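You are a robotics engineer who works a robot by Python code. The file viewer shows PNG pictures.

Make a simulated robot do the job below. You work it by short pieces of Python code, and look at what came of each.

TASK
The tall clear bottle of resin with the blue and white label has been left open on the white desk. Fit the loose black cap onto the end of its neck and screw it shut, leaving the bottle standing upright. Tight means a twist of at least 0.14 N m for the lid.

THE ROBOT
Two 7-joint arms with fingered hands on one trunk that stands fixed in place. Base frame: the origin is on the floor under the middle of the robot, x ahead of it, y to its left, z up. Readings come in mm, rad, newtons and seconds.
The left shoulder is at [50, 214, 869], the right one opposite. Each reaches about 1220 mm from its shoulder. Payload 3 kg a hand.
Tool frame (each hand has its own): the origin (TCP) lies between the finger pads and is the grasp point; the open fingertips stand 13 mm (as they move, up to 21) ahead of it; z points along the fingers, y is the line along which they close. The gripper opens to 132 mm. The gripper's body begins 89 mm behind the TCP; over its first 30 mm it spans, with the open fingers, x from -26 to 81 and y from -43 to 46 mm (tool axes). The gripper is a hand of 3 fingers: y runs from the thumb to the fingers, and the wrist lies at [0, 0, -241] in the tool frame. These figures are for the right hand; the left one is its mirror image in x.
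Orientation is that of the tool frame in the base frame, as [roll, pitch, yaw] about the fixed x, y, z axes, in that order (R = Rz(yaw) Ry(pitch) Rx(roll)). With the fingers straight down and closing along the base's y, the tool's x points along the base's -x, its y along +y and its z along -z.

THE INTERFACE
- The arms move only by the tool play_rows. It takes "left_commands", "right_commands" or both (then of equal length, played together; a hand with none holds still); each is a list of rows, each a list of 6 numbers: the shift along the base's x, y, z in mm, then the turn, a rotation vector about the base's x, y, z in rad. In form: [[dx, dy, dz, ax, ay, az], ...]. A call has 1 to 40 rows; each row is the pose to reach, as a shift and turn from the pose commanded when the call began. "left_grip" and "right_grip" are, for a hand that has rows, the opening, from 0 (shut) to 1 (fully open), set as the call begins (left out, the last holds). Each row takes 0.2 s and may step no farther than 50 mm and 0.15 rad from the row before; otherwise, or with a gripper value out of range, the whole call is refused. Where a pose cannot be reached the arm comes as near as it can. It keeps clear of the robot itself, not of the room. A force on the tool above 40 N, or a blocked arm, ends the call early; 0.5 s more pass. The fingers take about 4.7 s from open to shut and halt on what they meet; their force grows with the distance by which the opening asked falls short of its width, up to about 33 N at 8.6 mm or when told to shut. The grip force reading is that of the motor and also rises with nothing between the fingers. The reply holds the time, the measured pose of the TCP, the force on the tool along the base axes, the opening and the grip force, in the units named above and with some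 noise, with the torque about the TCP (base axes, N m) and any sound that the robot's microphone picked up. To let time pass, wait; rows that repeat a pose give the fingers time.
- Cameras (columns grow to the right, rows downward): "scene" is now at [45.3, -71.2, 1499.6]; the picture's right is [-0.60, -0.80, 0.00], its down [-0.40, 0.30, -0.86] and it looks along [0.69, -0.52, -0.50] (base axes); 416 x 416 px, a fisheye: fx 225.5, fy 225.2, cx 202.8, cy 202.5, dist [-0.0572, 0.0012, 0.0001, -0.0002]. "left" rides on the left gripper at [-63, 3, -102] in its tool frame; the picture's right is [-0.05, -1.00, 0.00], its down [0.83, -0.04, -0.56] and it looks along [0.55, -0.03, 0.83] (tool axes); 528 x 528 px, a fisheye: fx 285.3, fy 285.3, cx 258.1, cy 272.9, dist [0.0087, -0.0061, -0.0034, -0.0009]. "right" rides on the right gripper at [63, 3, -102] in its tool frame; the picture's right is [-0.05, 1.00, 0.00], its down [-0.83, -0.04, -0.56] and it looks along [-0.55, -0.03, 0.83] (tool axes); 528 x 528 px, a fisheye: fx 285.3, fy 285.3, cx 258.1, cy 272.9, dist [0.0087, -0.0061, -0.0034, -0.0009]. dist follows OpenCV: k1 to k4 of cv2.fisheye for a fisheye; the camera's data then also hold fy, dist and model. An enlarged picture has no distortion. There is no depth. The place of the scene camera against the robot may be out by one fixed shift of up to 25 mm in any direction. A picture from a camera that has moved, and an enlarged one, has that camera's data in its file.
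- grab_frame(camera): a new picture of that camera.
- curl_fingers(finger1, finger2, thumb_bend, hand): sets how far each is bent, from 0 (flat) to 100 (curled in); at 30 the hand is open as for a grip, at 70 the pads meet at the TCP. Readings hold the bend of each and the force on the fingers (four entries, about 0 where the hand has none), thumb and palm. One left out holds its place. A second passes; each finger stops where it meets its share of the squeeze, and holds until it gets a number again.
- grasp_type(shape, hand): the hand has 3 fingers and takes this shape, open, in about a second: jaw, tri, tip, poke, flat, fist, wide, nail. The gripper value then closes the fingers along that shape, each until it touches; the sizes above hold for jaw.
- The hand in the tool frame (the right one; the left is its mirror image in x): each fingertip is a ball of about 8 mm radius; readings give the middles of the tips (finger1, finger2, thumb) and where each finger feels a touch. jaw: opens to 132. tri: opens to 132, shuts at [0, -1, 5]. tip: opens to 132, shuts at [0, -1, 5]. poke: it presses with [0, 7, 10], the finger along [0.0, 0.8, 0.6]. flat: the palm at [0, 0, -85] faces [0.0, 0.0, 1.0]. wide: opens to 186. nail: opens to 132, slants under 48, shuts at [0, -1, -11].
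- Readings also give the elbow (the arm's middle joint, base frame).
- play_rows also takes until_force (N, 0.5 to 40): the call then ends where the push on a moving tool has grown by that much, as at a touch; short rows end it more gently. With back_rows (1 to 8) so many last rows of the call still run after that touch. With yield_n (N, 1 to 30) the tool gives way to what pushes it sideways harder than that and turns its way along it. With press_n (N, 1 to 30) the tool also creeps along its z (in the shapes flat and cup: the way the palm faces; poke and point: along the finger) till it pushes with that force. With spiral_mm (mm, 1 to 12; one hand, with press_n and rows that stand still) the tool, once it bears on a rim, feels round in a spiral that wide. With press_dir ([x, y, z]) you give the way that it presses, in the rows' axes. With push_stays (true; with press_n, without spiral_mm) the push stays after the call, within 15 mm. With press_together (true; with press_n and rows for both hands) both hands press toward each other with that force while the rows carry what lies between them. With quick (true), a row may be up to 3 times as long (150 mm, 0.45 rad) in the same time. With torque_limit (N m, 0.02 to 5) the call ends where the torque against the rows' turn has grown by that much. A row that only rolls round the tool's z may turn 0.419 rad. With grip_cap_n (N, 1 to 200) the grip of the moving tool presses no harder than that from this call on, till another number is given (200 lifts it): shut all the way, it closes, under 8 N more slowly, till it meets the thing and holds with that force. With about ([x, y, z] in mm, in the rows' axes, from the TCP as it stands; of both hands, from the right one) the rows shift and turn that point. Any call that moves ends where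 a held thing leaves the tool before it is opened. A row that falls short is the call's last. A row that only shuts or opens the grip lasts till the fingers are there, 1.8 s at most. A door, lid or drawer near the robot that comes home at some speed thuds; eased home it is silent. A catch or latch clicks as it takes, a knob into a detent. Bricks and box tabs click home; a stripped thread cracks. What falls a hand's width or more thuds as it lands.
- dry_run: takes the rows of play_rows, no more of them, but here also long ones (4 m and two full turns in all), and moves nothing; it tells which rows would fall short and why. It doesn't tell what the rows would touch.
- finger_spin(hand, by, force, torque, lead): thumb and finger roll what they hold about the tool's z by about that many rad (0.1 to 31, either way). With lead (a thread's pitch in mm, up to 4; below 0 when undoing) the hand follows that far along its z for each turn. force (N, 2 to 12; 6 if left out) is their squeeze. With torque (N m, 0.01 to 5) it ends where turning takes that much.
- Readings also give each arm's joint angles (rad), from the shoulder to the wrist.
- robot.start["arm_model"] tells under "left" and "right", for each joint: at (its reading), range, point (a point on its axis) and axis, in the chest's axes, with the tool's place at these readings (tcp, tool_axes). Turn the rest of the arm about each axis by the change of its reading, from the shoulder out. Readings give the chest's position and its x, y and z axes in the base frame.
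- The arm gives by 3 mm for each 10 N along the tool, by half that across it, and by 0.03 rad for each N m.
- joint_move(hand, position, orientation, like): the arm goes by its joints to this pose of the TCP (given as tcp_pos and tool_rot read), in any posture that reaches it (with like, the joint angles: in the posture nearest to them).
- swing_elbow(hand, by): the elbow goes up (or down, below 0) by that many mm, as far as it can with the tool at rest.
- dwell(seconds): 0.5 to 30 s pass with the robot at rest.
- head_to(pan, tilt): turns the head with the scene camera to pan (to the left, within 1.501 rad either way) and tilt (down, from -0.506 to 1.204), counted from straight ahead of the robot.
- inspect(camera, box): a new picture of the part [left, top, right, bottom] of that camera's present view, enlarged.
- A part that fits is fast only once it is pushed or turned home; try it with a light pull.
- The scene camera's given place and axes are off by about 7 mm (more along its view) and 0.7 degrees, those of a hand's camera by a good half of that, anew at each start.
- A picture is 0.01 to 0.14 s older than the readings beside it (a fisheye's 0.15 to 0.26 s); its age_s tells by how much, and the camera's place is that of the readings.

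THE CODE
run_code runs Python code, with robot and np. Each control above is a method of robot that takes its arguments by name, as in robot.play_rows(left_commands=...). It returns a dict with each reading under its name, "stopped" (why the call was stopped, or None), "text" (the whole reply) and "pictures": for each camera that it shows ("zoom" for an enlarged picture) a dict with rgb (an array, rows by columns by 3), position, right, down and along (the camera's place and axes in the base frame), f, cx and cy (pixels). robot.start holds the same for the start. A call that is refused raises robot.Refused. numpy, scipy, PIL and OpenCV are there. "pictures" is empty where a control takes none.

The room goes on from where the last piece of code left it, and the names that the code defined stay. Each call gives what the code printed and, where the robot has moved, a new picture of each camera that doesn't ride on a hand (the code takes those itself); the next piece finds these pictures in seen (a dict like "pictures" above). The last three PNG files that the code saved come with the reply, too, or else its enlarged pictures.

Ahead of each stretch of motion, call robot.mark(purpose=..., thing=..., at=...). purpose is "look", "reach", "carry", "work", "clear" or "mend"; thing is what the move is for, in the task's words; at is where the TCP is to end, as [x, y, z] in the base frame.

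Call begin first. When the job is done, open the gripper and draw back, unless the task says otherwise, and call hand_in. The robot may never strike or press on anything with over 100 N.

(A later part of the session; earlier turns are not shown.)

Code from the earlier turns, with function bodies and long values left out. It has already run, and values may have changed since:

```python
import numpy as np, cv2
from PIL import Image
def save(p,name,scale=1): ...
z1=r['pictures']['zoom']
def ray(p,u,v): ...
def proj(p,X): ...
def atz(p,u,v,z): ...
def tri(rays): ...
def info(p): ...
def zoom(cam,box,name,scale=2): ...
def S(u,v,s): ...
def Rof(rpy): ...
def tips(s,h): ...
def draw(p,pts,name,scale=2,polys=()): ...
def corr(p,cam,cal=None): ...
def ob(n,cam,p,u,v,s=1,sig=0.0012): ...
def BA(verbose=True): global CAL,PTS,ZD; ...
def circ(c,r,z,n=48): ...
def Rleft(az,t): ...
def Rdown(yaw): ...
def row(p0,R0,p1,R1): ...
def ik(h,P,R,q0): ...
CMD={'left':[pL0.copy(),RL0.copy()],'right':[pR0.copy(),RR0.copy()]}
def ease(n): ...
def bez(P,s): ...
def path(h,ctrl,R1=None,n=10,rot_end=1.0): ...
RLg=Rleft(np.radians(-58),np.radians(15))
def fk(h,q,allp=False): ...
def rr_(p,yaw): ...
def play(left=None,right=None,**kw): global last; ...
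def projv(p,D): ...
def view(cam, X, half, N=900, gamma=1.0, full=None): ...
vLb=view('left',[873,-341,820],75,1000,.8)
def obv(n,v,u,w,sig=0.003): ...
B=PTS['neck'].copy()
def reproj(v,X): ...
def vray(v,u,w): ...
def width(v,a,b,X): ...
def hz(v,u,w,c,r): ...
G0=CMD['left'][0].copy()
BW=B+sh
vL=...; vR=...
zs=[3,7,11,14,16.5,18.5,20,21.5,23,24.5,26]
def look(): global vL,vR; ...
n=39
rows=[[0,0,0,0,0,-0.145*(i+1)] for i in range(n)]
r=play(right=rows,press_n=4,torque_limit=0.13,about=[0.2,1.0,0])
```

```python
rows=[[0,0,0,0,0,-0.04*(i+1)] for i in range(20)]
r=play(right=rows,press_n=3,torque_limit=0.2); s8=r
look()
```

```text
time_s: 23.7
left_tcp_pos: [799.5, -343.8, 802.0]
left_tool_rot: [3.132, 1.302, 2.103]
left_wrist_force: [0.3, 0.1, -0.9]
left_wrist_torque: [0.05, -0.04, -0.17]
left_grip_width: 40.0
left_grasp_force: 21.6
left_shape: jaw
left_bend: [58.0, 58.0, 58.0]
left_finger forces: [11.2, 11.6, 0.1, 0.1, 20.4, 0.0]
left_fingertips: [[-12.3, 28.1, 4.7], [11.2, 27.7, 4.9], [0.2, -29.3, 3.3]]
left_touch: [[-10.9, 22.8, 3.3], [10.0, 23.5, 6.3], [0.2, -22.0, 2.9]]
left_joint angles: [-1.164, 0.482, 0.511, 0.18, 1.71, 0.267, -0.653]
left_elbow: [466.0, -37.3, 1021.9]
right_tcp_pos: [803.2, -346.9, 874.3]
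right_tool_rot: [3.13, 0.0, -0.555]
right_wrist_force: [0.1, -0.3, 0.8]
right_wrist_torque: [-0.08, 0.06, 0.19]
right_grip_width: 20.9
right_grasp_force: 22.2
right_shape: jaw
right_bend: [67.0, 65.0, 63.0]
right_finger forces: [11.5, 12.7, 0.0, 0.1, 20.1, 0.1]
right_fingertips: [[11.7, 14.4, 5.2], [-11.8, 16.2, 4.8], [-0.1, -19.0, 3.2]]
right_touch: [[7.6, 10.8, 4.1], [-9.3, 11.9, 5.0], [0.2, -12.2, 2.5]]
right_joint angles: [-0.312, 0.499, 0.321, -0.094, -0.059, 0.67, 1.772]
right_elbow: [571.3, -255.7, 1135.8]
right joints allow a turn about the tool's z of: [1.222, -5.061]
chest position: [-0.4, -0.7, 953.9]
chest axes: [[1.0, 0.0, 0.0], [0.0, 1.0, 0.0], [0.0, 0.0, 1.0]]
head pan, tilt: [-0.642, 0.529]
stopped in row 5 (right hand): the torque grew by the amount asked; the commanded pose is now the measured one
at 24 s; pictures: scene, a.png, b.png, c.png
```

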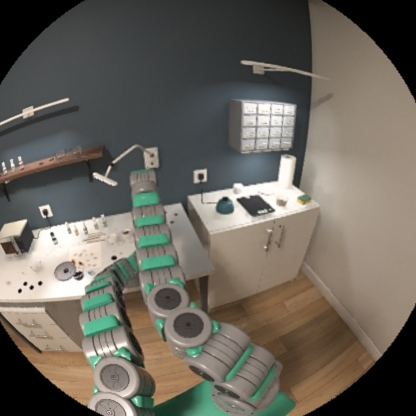

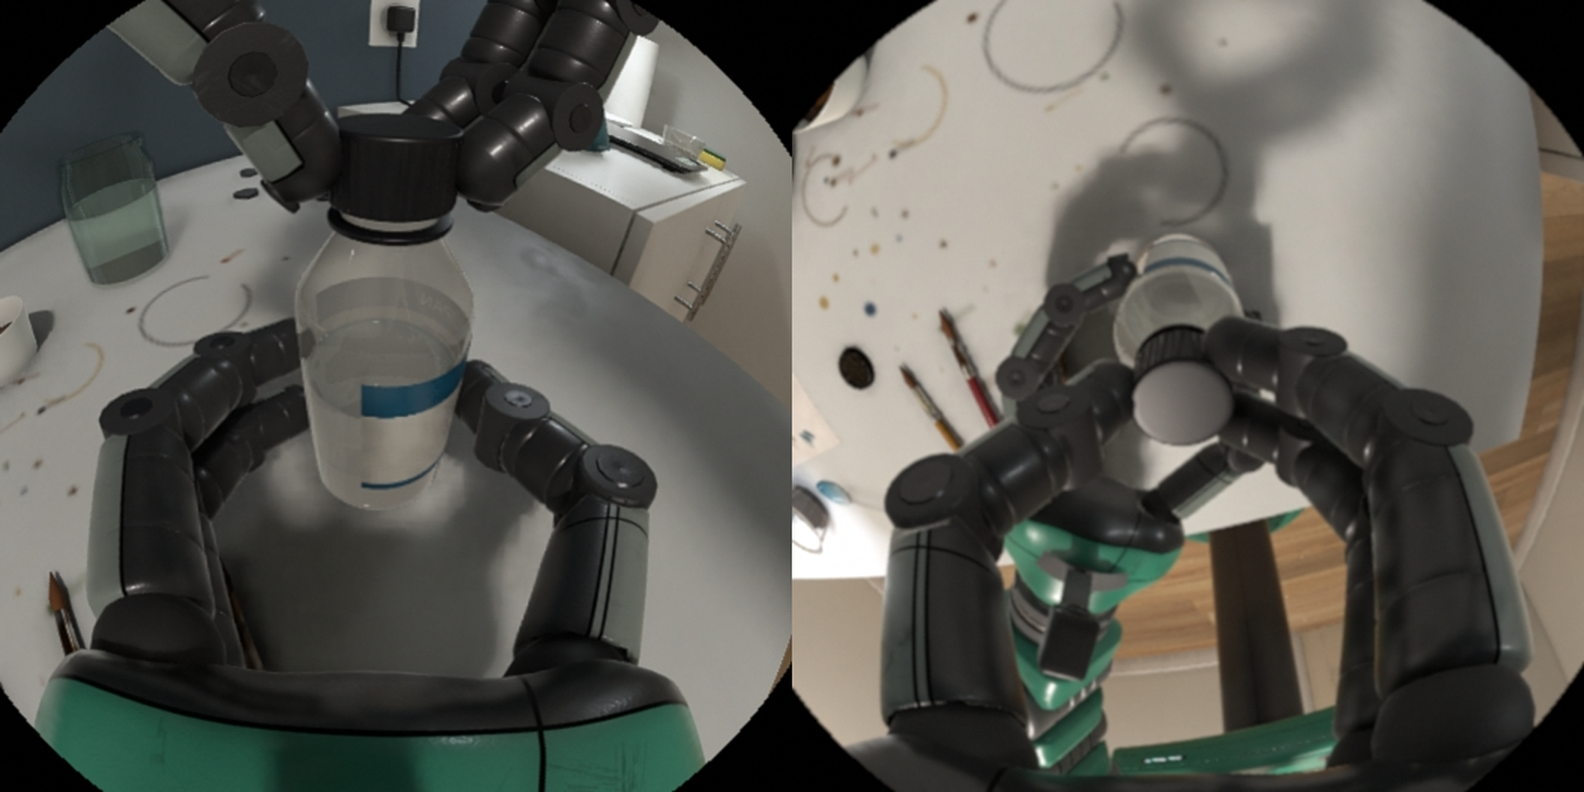

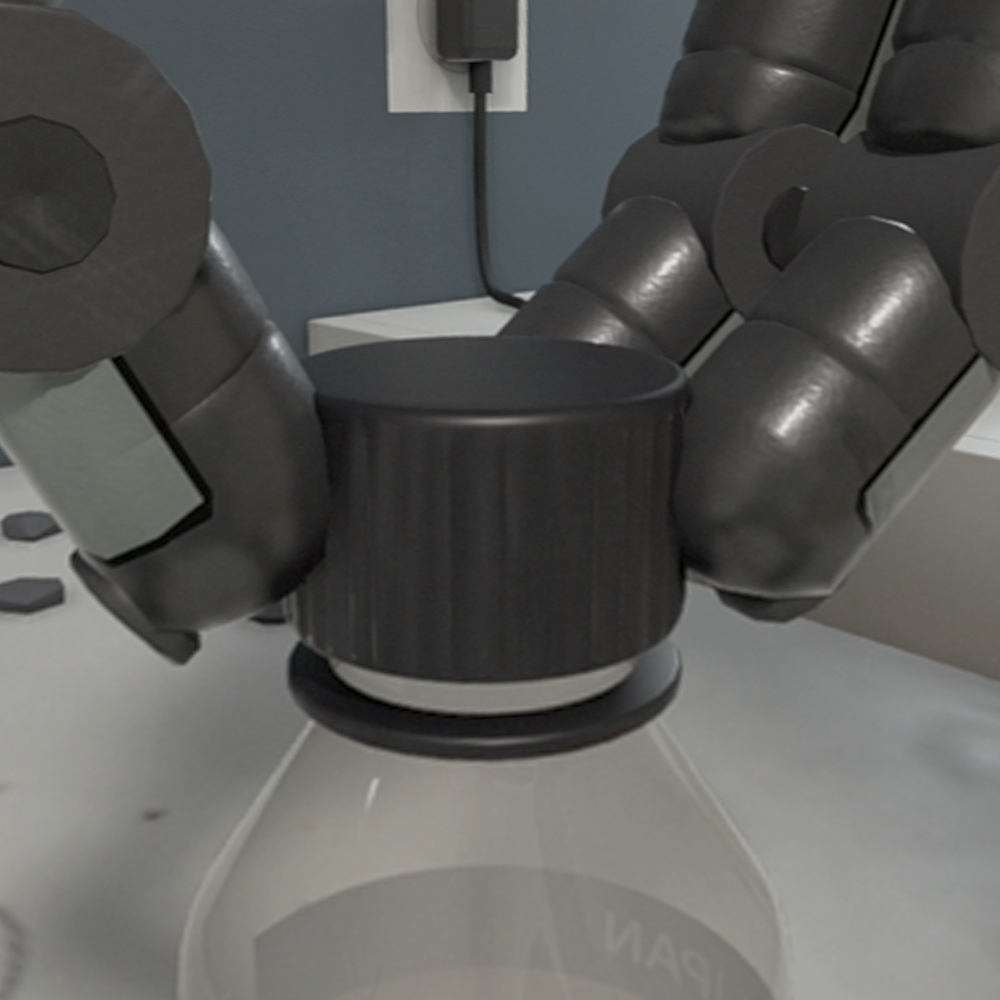

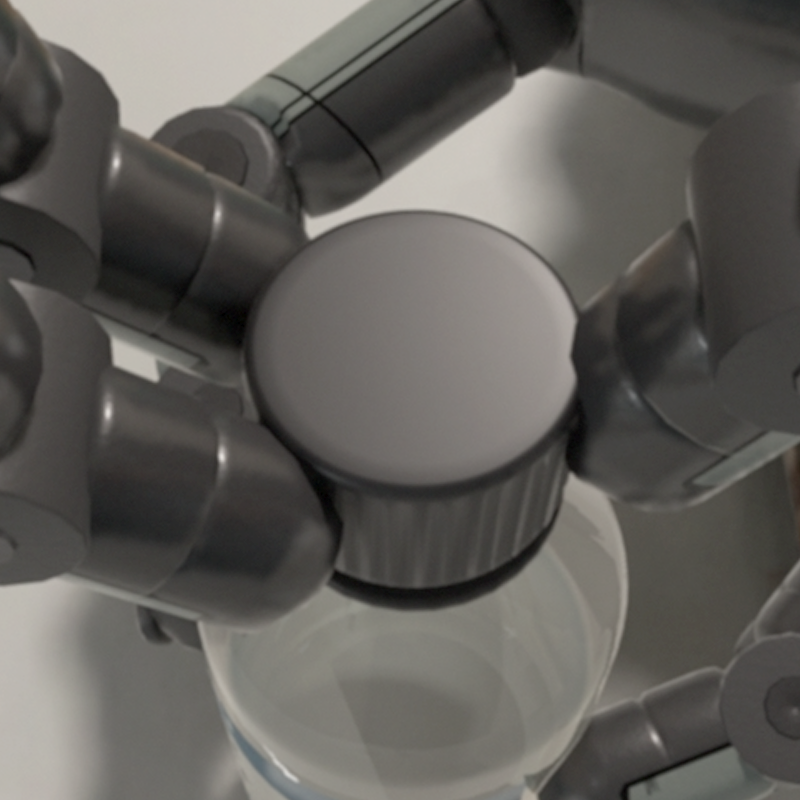

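```python
p=CMD['right'][0]; E=np.array([700,-430,990.])
rowsR=path('right',[p+[0,0,75],E],None,9)
d=robot.dry_run(right_commands=rowsR);print(d['text'])
if d['text'].startswith('every'):
    robot.mark(purpose='clear',thing='black cap',at=[float(v) for v in E])
    r=play(right=[[0]*6],right_grip=0.36)
    if r['right_grip_width']>33:
        r=play(right=rowsR,right_grip=0.8); s9=r
    L=robot.grab_frame(camera='left')['pictures']['left']; save(L,'a.png',1.6)
    vL=view('left',np.r_[BW[:2],866],35,1000,.7,L);save(vL,'b.png')
```

```text
right max step 32.2 0.0
every row is in reach
right fingertips at the last pose, as now bent (base frame): [[702.0, -448.0, 985.0], [681.0, -437.0, 985.0], [709.0, -414.0, 986.0]]
time_s: 25.1
left_tcp_pos: [799.3, -344.0, 802.2]
left_tool_rot: [3.131, 1.302, 2.109]
left_wrist_force: [1.0, 0.5, 0.8]
left_mean force: [0.56, 0.52, 0.3]
left_wrist_torque: [0.05, 0.0, -0.01]
left_grip_width: 40.2
left_grasp_force: 21.8
left_shape: jaw
left_bend: [58.0, 59.0, 58.0]
left_finger forces: [10.6, 11.6, 0.0, 0.0, 21.5, 0.0]
left_fingertips: [[-12.0, 26.3, 5.4], [11.7, 27.2, 5.0], [0.2, -29.3, 3.3]]
left_touch: [[-11.6, 22.0, 2.8], [11.0, 21.8, 4.5], [0.0, -22.6, 3.1]]
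left_joint angles: [-1.169, 0.482, 0.515, 0.18, 1.716, 0.265, -0.658]
left_elbow: [465.2, -39.3, 1021.4]
right_tcp_pos: [803.4, -346.9, 874.0]
right_tool_rot: [3.136, -0.002, -0.558]
right_wrist_force: [0.1, 0.3, -0.3]
right_mean force: [-0.25, -0.36, 0.82]
right_wrist_torque: [0.02, -0.01, -0.03]
right_grip_width: 48.3
right_grasp_force: 0.0
right_shape: jaw
right_bend: [56.0, 56.0, 55.0]
right_finger forces: [0.1, 0.0, 0.1, 0.1, 0.1, 0.1]
right_fingertips: [[11.3, 31.6, 6.1], [-11.4, 32.0, 5.7], [0.2, -33.1, 3.6]]
right_joint angles: [-0.314, 0.497, 0.323, -0.093, -0.058, 0.668, 1.777]
right_elbow: [571.3, -255.7, 1135.8]
right joints allow a turn about the tool's z of: [1.222, -5.061]
chest position: [-0.4, -0.7, 953.9]
chest axes: [[1.0, 0.0, 0.0], [0.0, 1.0, 0.0], [0.0, 0.0, 1.0]]
head pan, tilt: [-0.642, 0.529]
time_s: 27.3
left_tcp_pos: [799.4, -343.8, 802.2]
left_tool_rot: [3.132, 1.304, 2.112]
left_wrist_force: [-0.6, 0.1, -0.5]
left_wrist_torque: [0.01, 0.02, 0.0]
left_grip_width: 40.2
left_grasp_force: 22.0
left_shape: jaw
left_bend: [59.0, 59.0, 58.0]
left_finger forces: [10.6, 11.4, 0.1, 0.0, 21.6, 0.0]
left_fingertips: [[-12.0, 26.3, 5.4], [11.7, 27.2, 5.0], [0.2, -29.3, 3.3]]
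left_touch: [[-10.8, 22.1, 2.6], [11.0, 21.6, 4.9], [-0.3, -23.1, 3.1]]
left_joint angles: [-1.169, 0.482, 0.515, 0.18, 1.716, 0.265, -0.658]
left_elbow: [465.2, -39.3, 1021.4]
right_tcp_pos: [698.8, -428.6, 989.3]
right_tool_rot: [3.136, -0.002, -0.558]
right_wrist_force: [-0.3, -0.4, -0.4]
right_wrist_torque: [0.03, 0.0, -0.01]
right_grip_width: 104.6
right_grasp_force: 0.1
right_shape: jaw
right_bend: [38.0, 38.0, 39.0]
right_finger forces: [0.1, 0.0, 0.0, 0.1, 0.0, 0.1]
right_fingertips: [[11.2, 59.1, 5.5], [-12.1, 60.2, 5.5], [-0.8, -62.0, 3.3]]
right_joint angles: [-0.077, 0.279, 0.251, 0.14, -0.337, 0.557, 1.784]
right_elbow: [468.7, -341.9, 1312.6]
right joints allow a turn about the tool's z of: [1.396, -4.712]
chest position: [-0.4, -0.7, 953.9]
chest axes: [[1.0, 0.0, 0.0], [0.0, 1.0, 0.0], [0.0, 0.0, 1.0]]
head pan, tilt: [-0.642, 0.529]
at 27 s; pictures: scene, a.png, b.png
```

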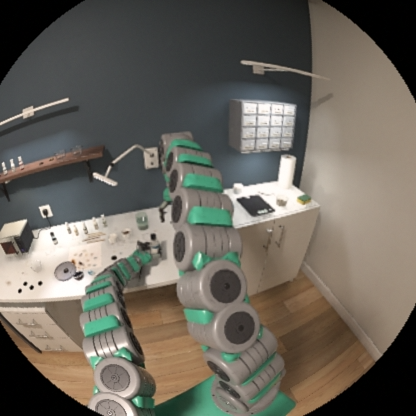

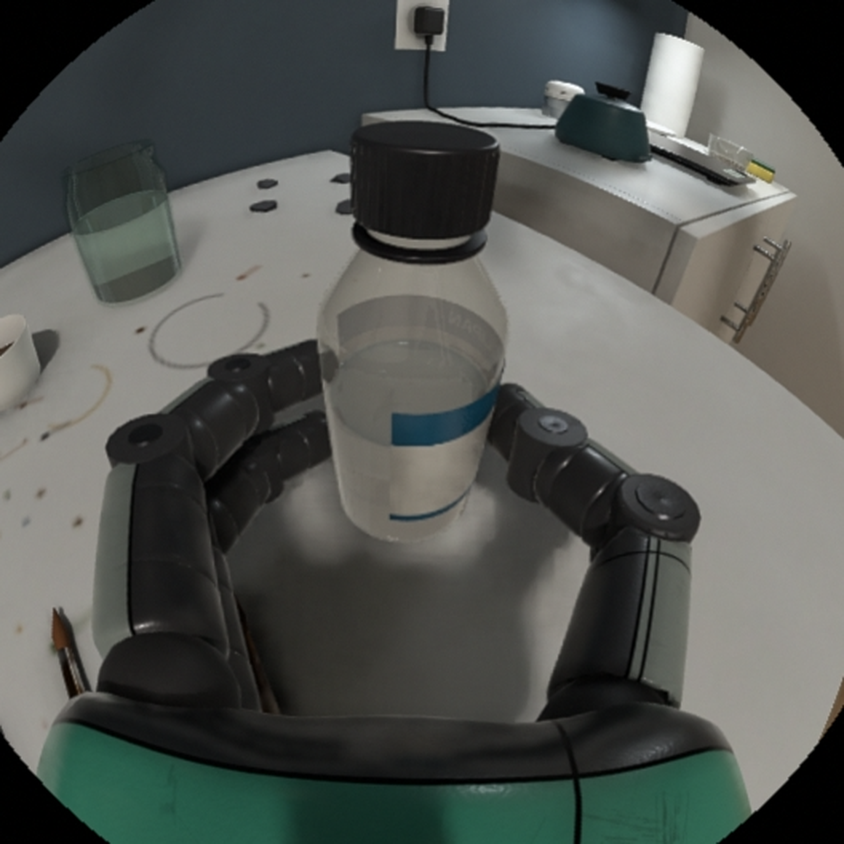

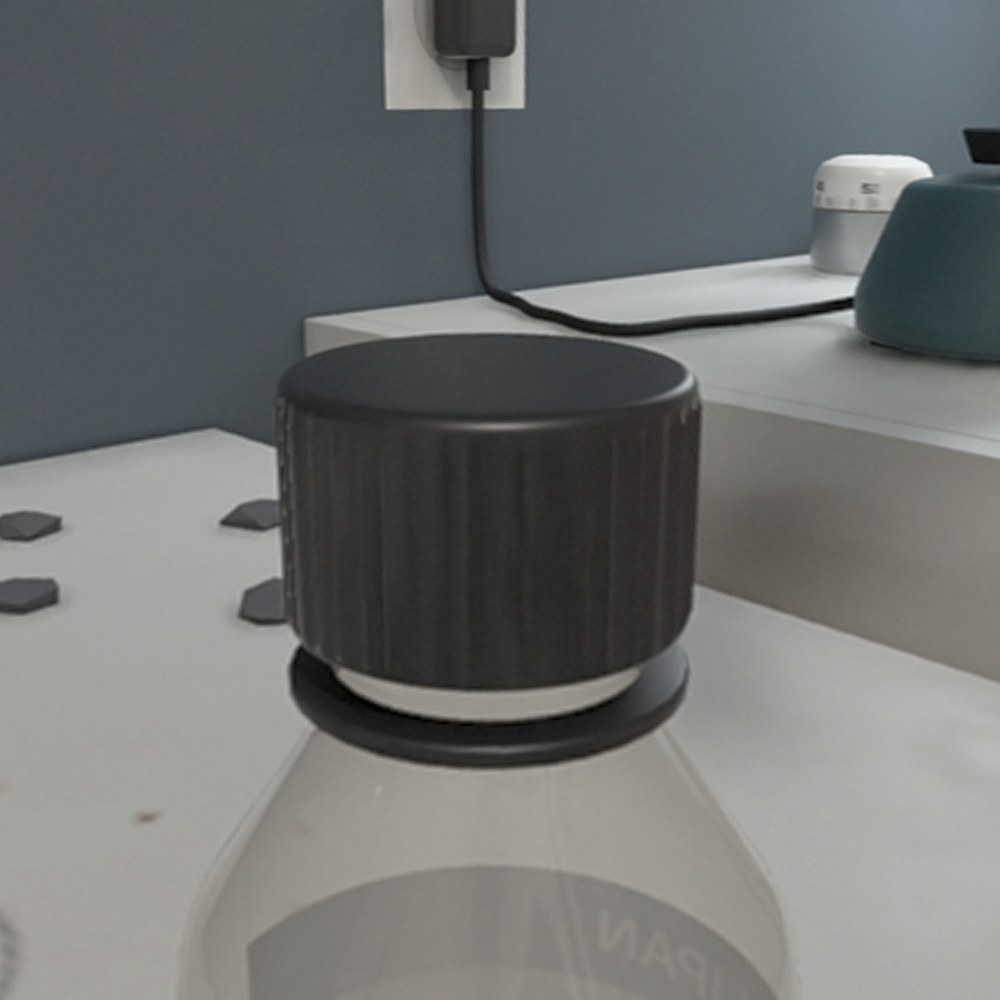

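```python
vR=view('right',np.r_[802,-347,855],45,800,.7);save(vR,'a.png')
vS=view('scene',np.r_[802,-347,840],80,800,.7);save(vS,'b.png')
# fit circles to the cap's top and bottom edges and the ring in the left view
o=vL['position']
X=o+ray(vL,488,386)[1]*27.6/2/np.sin(np.arccos(ray(vL,277,400)[1]@ray(vL,701,400)[1])/2)
print('cap top',X)
for n,(u,w),rad in [('top back',(488,334),-12.9),('top front',(488,419),12.9),('bottom front',(490,689),13.3),('ring front low',(490,766),13.3),('ring inner front',(490,721),11)]:
    print(n,hz(vL,u,w,X,rad))
for n,(u,w),rad in [('neck front',(488,187),11),('neck back',(488,138),-11),('ring front low',(489,331),13.3),('ring inner front',(489,311),11)]:
    print('before',n,hz(vLb,u,w,B,rad))
```

```text
cap top [ 799.01977453 -344.64454008  874.82614405]
top back 876.0960639047838
top front 875.6005500848357
bottom front 859.1565309499716
ring front low 854.0670700040099
ring inner front 855.9608254762386
before neck front 871.8125635417863
before neck back 871.6553731709644
before ring front low 853.3729213588812
before ring inner front 855.1947633676223
at 27 s; pictures: a.png, b.png
```

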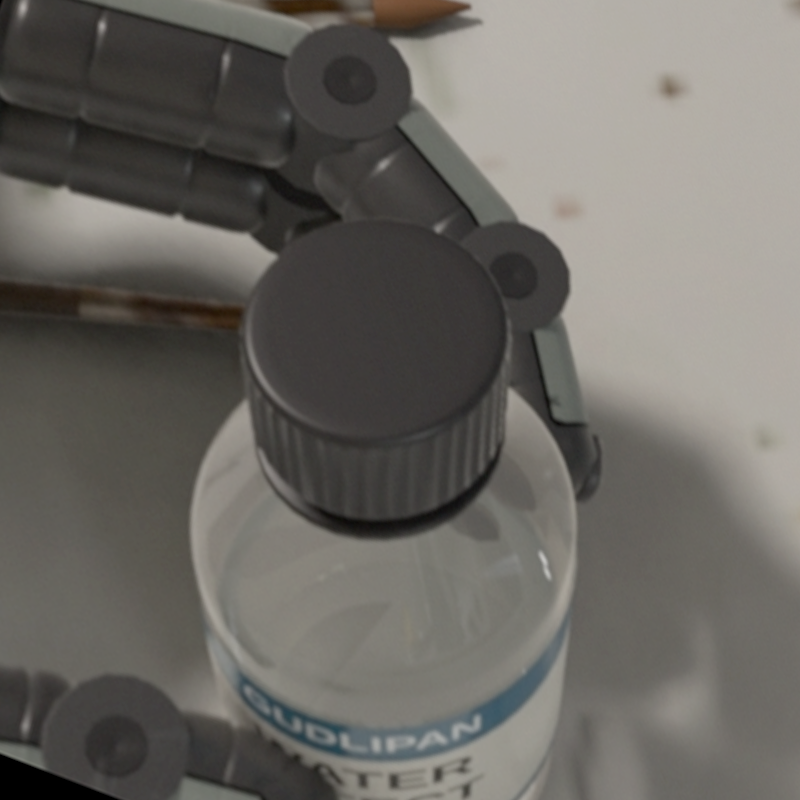

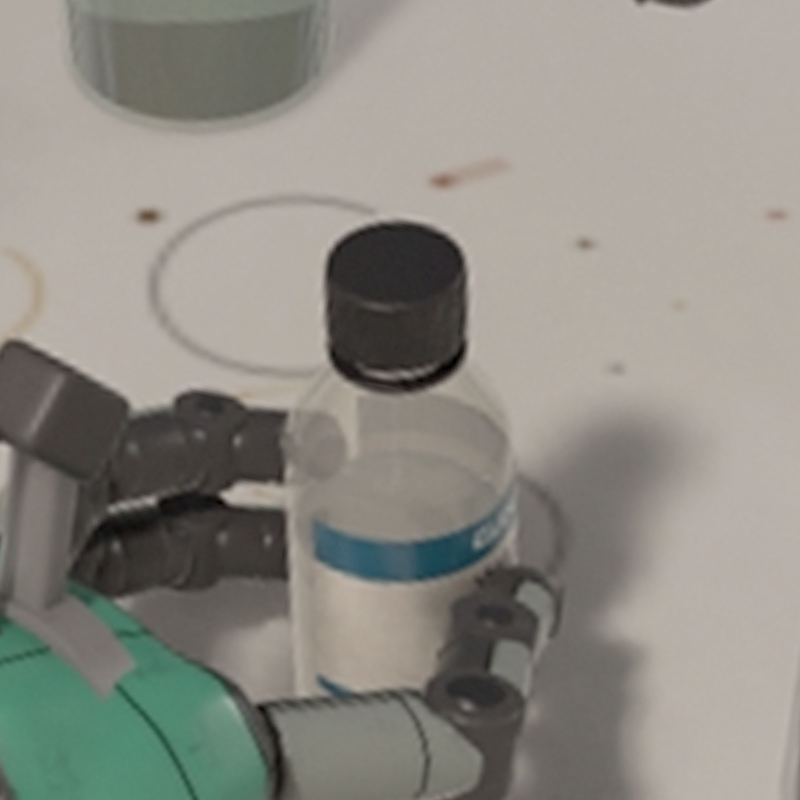

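```python
CMD['left'][0]=np.array([799.0,-344.1,801.5]); p=CMD['left'][0]
robot.mark(purpose='carry',thing='closed bottle of resin, back to its place on the desk',at=[float(v) for v in G0])
rowsL=path('left',[p+[0,0,13],G0+[0,0,14],G0+[0,0,3]],None,9)
r=play(left=rowsL)
r=play(left=[[0,0,-z,0,0,0] for z in (1.2,2.2,3.0,3.7,4.4,5.0)],until_force=2.5); s10=r
L=robot.grab_frame(camera='left')['pictures']['left']; save(L,'a.png',1.6)
vR=view('right',np.r_[B[:2],815],80,800,.7);save(vR,'b.png')
```

```text
left max step 18.6 0.0
time_s: 29.4
left_tcp_pos: [874.4, -336.9, 804.5]
left_tool_rot: [3.133, 1.303, 2.111]
left_wrist_force: [-0.4, -0.5, -0.3]
left_wrist_torque: [0.02, 0.01, 0.04]
left_grip_width: 40.2
left_grasp_force: 21.8
left_shape: jaw
left_bend: [59.0, 59.0, 58.0]
left_finger forces: [10.7, 10.8, 0.0, 0.0, 21.3, 0.0]
left_fingertips: [[-12.0, 26.3, 5.4], [11.7, 27.2, 5.0], [0.2, -29.3, 3.3]]
left_touch: [[-10.2, 21.3, 2.8], [10.4, 21.6, 4.0], [0.1, -22.6, 2.8]]
left_joint angles: [-0.892, 0.541, 0.335, 0.105, 1.682, 0.26, -0.384]
left_elbow: [517.0, -33.1, 990.5]
right_tcp_pos: [699.1, -428.5, 989.5]
right_tool_rot: [3.136, -0.002, -0.558]
right_wrist_force: [-0.3, 0.9, -0.4]
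right_wrist_torque: [0.0, 0.01, 0.0]
right_grip_width: 104.6
right_grasp_force: 0.0
right_shape: jaw
right_bend: [38.0, 38.0, 39.0]
right_finger forces: [0.0, 0.0, 0.1, 0.1, 0.0, 0.1]
right_fingertips: [[11.2, 59.1, 5.5], [-12.1, 60.2, 5.5], [-0.8, -62.0, 3.3]]
right_joint angles: [-0.077, 0.281, 0.251, 0.14, -0.335, 0.559, 1.784]
right_elbow: [468.7, -341.9, 1312.6]
left joints allow a turn about the tool's z of: [2.967, -3.665]
chest position: [-0.4, -0.7, 953.9]
chest axes: [[1.0, 0.0, 0.0], [0.0, 1.0, 0.0], [0.0, 0.0, 1.0]]
head pan, tilt: [-0.642, 0.529]
time_s: 30.8
left_tcp_pos: [874.2, -336.0, 801.4]
left_tool_rot: [3.133, 1.303, 2.111]
left_wrist_force: [-0.5, -0.1, 0.5]
left_wrist_torque: [-0.02, 0.01, -0.01]
left_grip_width: 40.2
left_grasp_force: 21.9
left_shape: jaw
left_bend: [59.0, 59.0, 58.0]
left_finger forces: [10.7, 10.8, 0.1, 0.0, 21.4, 0.0]
left_fingertips: [[-12.0, 26.3, 5.4], [11.7, 27.2, 5.0], [-0.5, -29.1, 4.2]]
left_touch: [[-10.6, 22.1, 3.3], [10.4, 21.9, 5.0], [0.0, -23.1, 3.2]]
left_joint angles: [-0.895, 0.543, 0.339, 0.103, 1.688, 0.262, -0.387]
left_elbow: [517.0, -31.6, 984.1]
right_tcp_pos: [699.1, -428.4, 989.4]
right_tool_rot: [3.136, -0.002, -0.558]
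right_wrist_force: [0.2, -0.4, 0.3]
right_wrist_torque: [-0.02, -0.03, -0.02]
right_grip_width: 104.6
right_grasp_force: 0.1
right_shape: jaw
right_bend: [38.0, 38.0, 39.0]
right_finger forces: [0.0, 0.0, 0.0, 0.0, 0.1, 0.0]
right_fingertips: [[11.2, 59.1, 5.5], [-12.1, 60.2, 5.5], [-0.8, -62.0, 3.3]]
right_joint angles: [-0.077, 0.281, 0.251, 0.14, -0.335, 0.559, 1.784]
right_elbow: [468.7, -341.9, 1312.6]
left joints allow a turn about the tool's z of: [2.967, -3.665]
chest position: [-0.4, -0.7, 953.9]
chest axes: [[1.0, 0.0, 0.0], [0.0, 1.0, 0.0], [0.0, 0.0, 1.0]]
head pan, tilt: [-0.642, 0.529]
stopped in row 5 (left hand): the force on the tool changed by as much as was asked; the commanded pose now lies on the row's line, as far along as the tool got
at 31 s; pictures: scene, a.png, b.png
```

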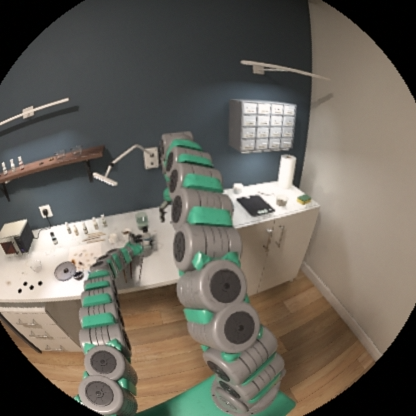

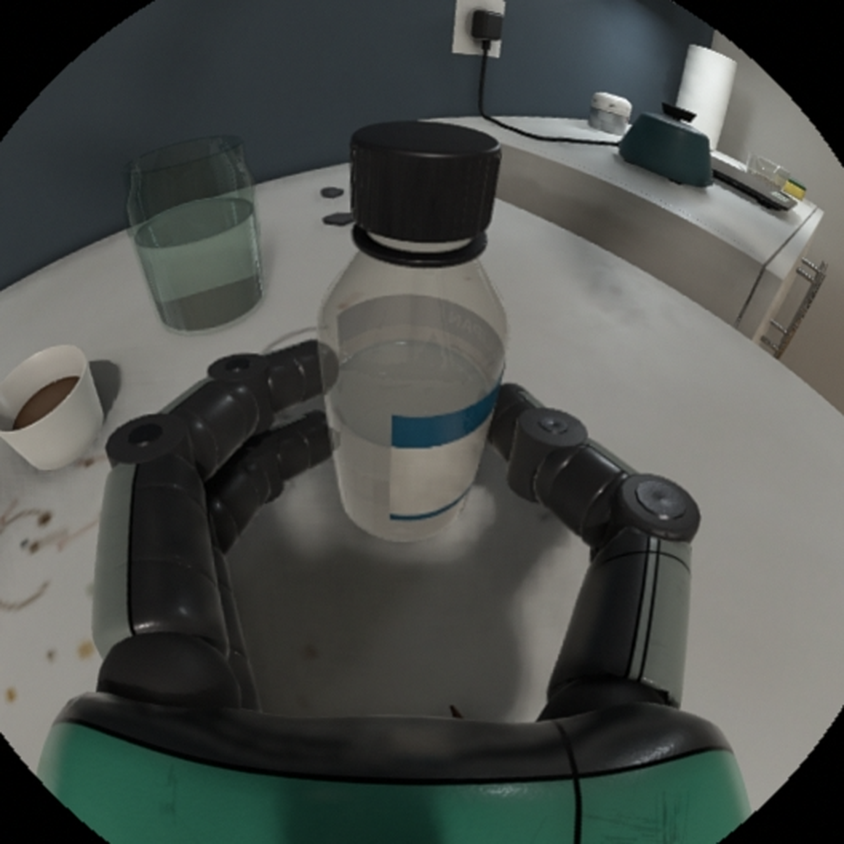

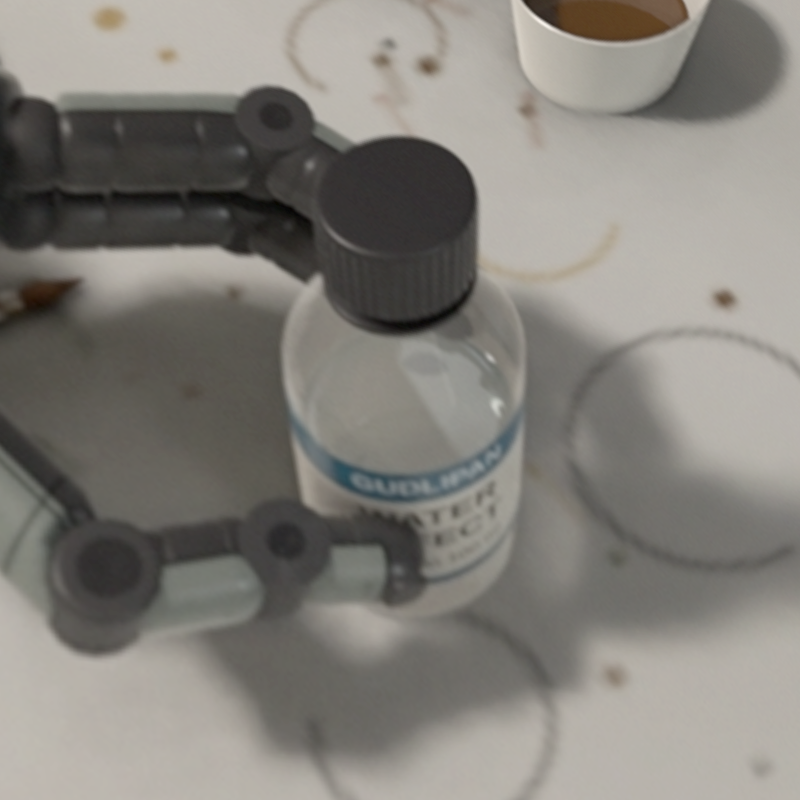

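```python
p=CMD['left'][0]; E=p-RLg[:,2]*125+[0,0,45]
rowsL=path('left',[p-RLg[:,2]*85,E],None,8)
d=robot.dry_run(left_commands=rowsL);print(d['text'])
if d['text'].startswith('every'):
    robot.mark(purpose='clear',thing='bottle of resin',at=[float(v) for v in E])
    r=play(left=[[0]*6],left_grip=0.55)
    if r['left_grip_width']>60:
        r=play(left=rowsL,left_grip=0.8)
    vL=view('left',np.r_[B[:2],818],80,900,.8);save(vL,'a.png')
    ze=robot.inspect(camera='scene',box=[100,180,220,300])['pictures']['zoom']
    Image.fromarray(np.hstack([z1['rgb'],ze['rgb']]).astype(np.uint8)).resize((1456,728),Image.LANCZOS).save('b.png')
    save(robot.grab_frame(camera='right')['pictures']['right'],'c.png',1.6)
```

```text
left max step 27.0 0.0
every row is in reach
left fingertips at the last pose, as now bent (base frame): [[837.0, -226.0, 889.0], [834.0, -221.0, 866.0], [787.0, -252.0, 878.0]]
time_s: 32.2
left_tcp_pos: [874.2, -335.9, 801.3]
left_tool_rot: [3.133, 1.304, 2.11]
left_wrist_force: [0.3, 0.0, -1.2]
left_mean force: [-0.17, -0.18, 0.23]
left_wrist_torque: [-0.01, 0.01, -0.01]
left_grip_width: 71.7
left_grasp_force: 0.0
left_shape: jaw
left_bend: [48.0, 48.0, 48.0]
left_finger forces: [0.0, 0.1, 0.0, 0.0, 0.0, 0.1]
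left_fingertips: [[-12.3, 43.6, 5.7], [12.9, 43.9, 4.0], [-0.1, -45.2, 4.7]]
left_joint angles: [-0.895, 0.543, 0.339, 0.103, 1.688, 0.262, -0.387]
left_elbow: [516.2, -29.7, 985.2]
right_tcp_pos: [699.1, -428.5, 989.6]
right_tool_rot: [3.136, -0.002, -0.558]
right_wrist_force: [0.6, -0.4, -0.6]
right_mean force: [-0.13, -0.14, 0.19]
right_wrist_torque: [0.01, 0.01, -0.03]
right_grip_width: 104.6
right_grasp_force: 0.0
right_shape: jaw
right_bend: [38.0, 38.0, 39.0]
right_finger forces: [0.1, 0.0, 0.1, 0.0, 0.0, 0.0]
right_fingertips: [[11.2, 59.1, 5.5], [-12.1, 60.2, 5.5], [-0.8, -62.0, 3.3]]
right_joint angles: [-0.077, 0.281, 0.251, 0.14, -0.335, 0.559, 1.784]
right_elbow: [468.7, -341.9, 1312.6]
left joints allow a turn about the tool's z of: [2.967, -3.665]
chest position: [-0.4, -0.7, 953.9]
chest axes: [[1.0, 0.0, 0.0], [0.0, 1.0, 0.0], [0.0, 0.0, 1.0]]
head pan, tilt: [-0.642, 0.529]
time_s: 34.4
left_tcp_pos: [809.2, -232.3, 880.1]
left_tool_rot: [3.131, 1.302, 2.113]
left_wrist_force: [0.6, -0.4, 1.4]
left_wrist_torque: [-0.03, 0.0, -0.05]
left_grip_width: 105.4
left_grasp_force: 0.1
left_shape: jaw
left_bend: [38.0, 38.0, 39.0]
left_finger forces: [0.0, 0.1, 0.1, 0.0, 0.1, 0.1]
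left_fingertips: [[-11.5, 61.4, 6.1], [11.8, 61.2, 4.5], [0.9, -61.5, 3.8]]
left_joint angles: [-0.88, 0.358, 0.504, 0.278, 1.468, 0.25, -0.824]
left_elbow: [494.6, 86.6, 1115.5]
right_tcp_pos: [699.1, -428.5, 989.5]
right_tool_rot: [3.136, -0.002, -0.558]
right_wrist_force: [0.7, -0.4, 0.7]
right_wrist_torque: [0.04, 0.0, -0.02]
right_grip_width: 104.6
right_grasp_force: 0.0
right_shape: jaw
right_bend: [38.0, 38.0, 39.0]
right_finger forces: [0.0, 0.1, 0.1, 0.0, 0.0, 0.0]
right_fingertips: [[11.2, 59.1, 5.5], [-12.1, 60.2, 5.5], [-0.8, -62.0, 3.3]]
right_joint angles: [-0.077, 0.281, 0.251, 0.138, -0.335, 0.559, 1.784]
right_elbow: [468.0, -343.6, 1314.0]
left joints allow a turn about the tool's z of: [2.269, -4.014]
chest position: [-0.4, -0.7, 953.9]
chest axes: [[1.0, 0.0001, 0.0], [-0.0001, 1.0, 0.0], [0.0, 0.0, 1.0]]
head pan, tilt: [-0.642, 0.529]
at 34 s; pictures: scene, a.png, b.png, c.png
```

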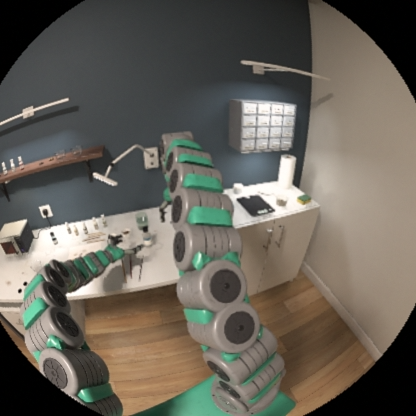

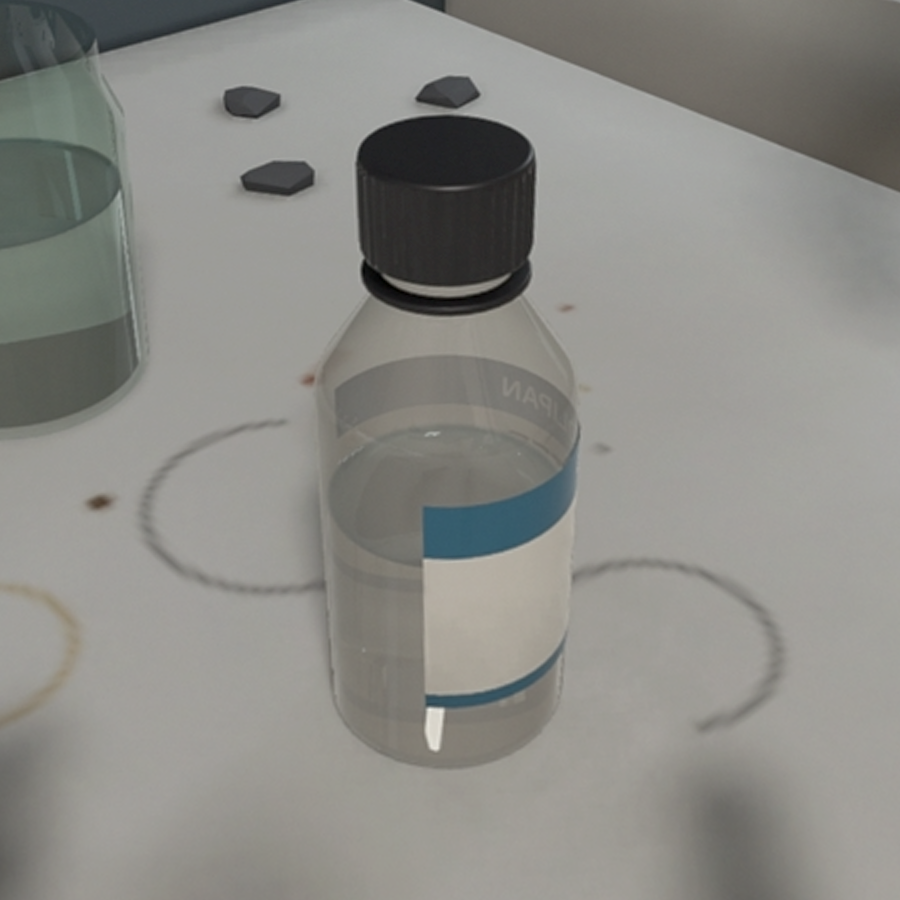

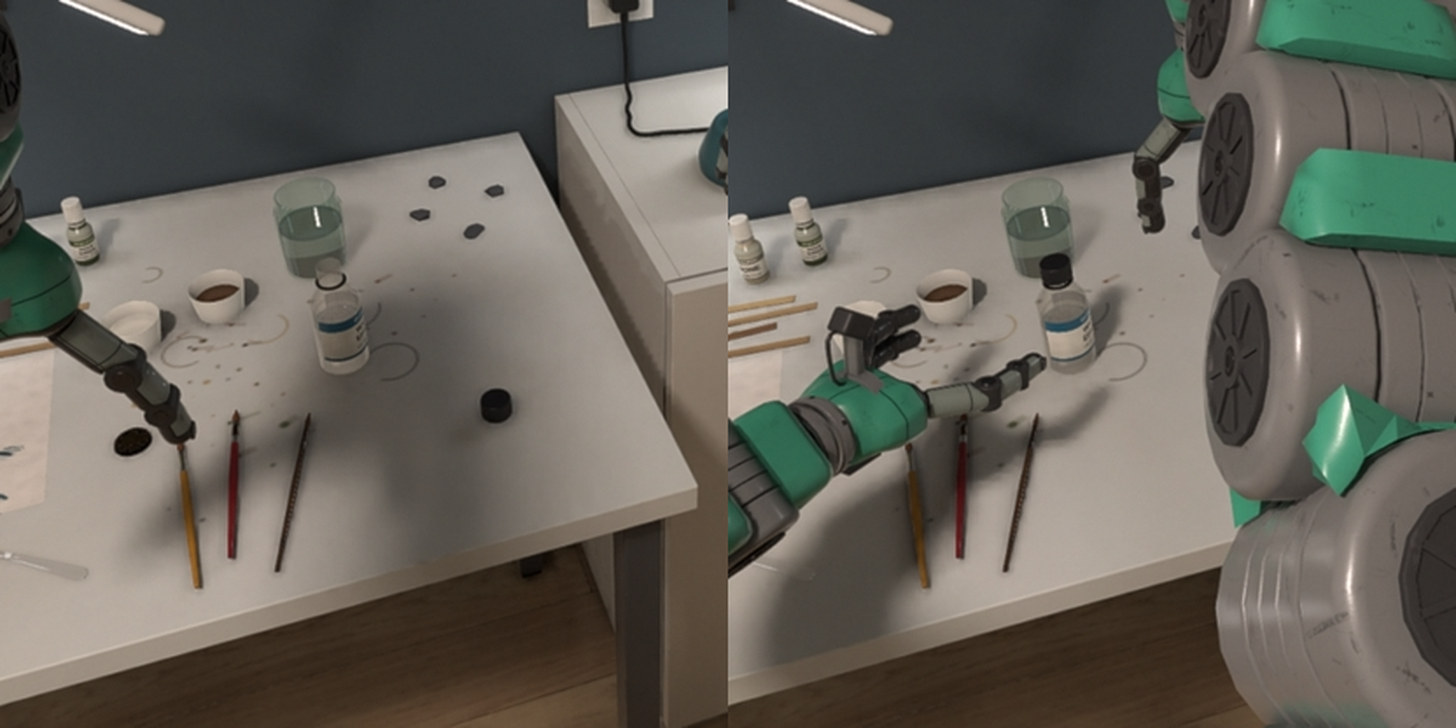

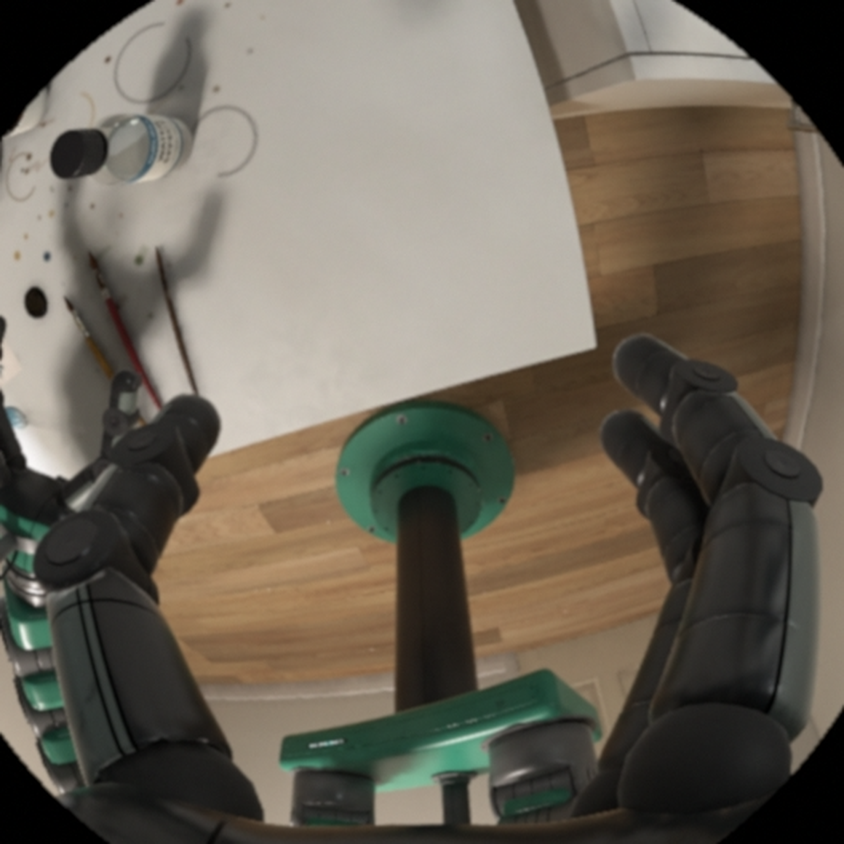

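Request:
hand_in()

```text
Handed in.
```

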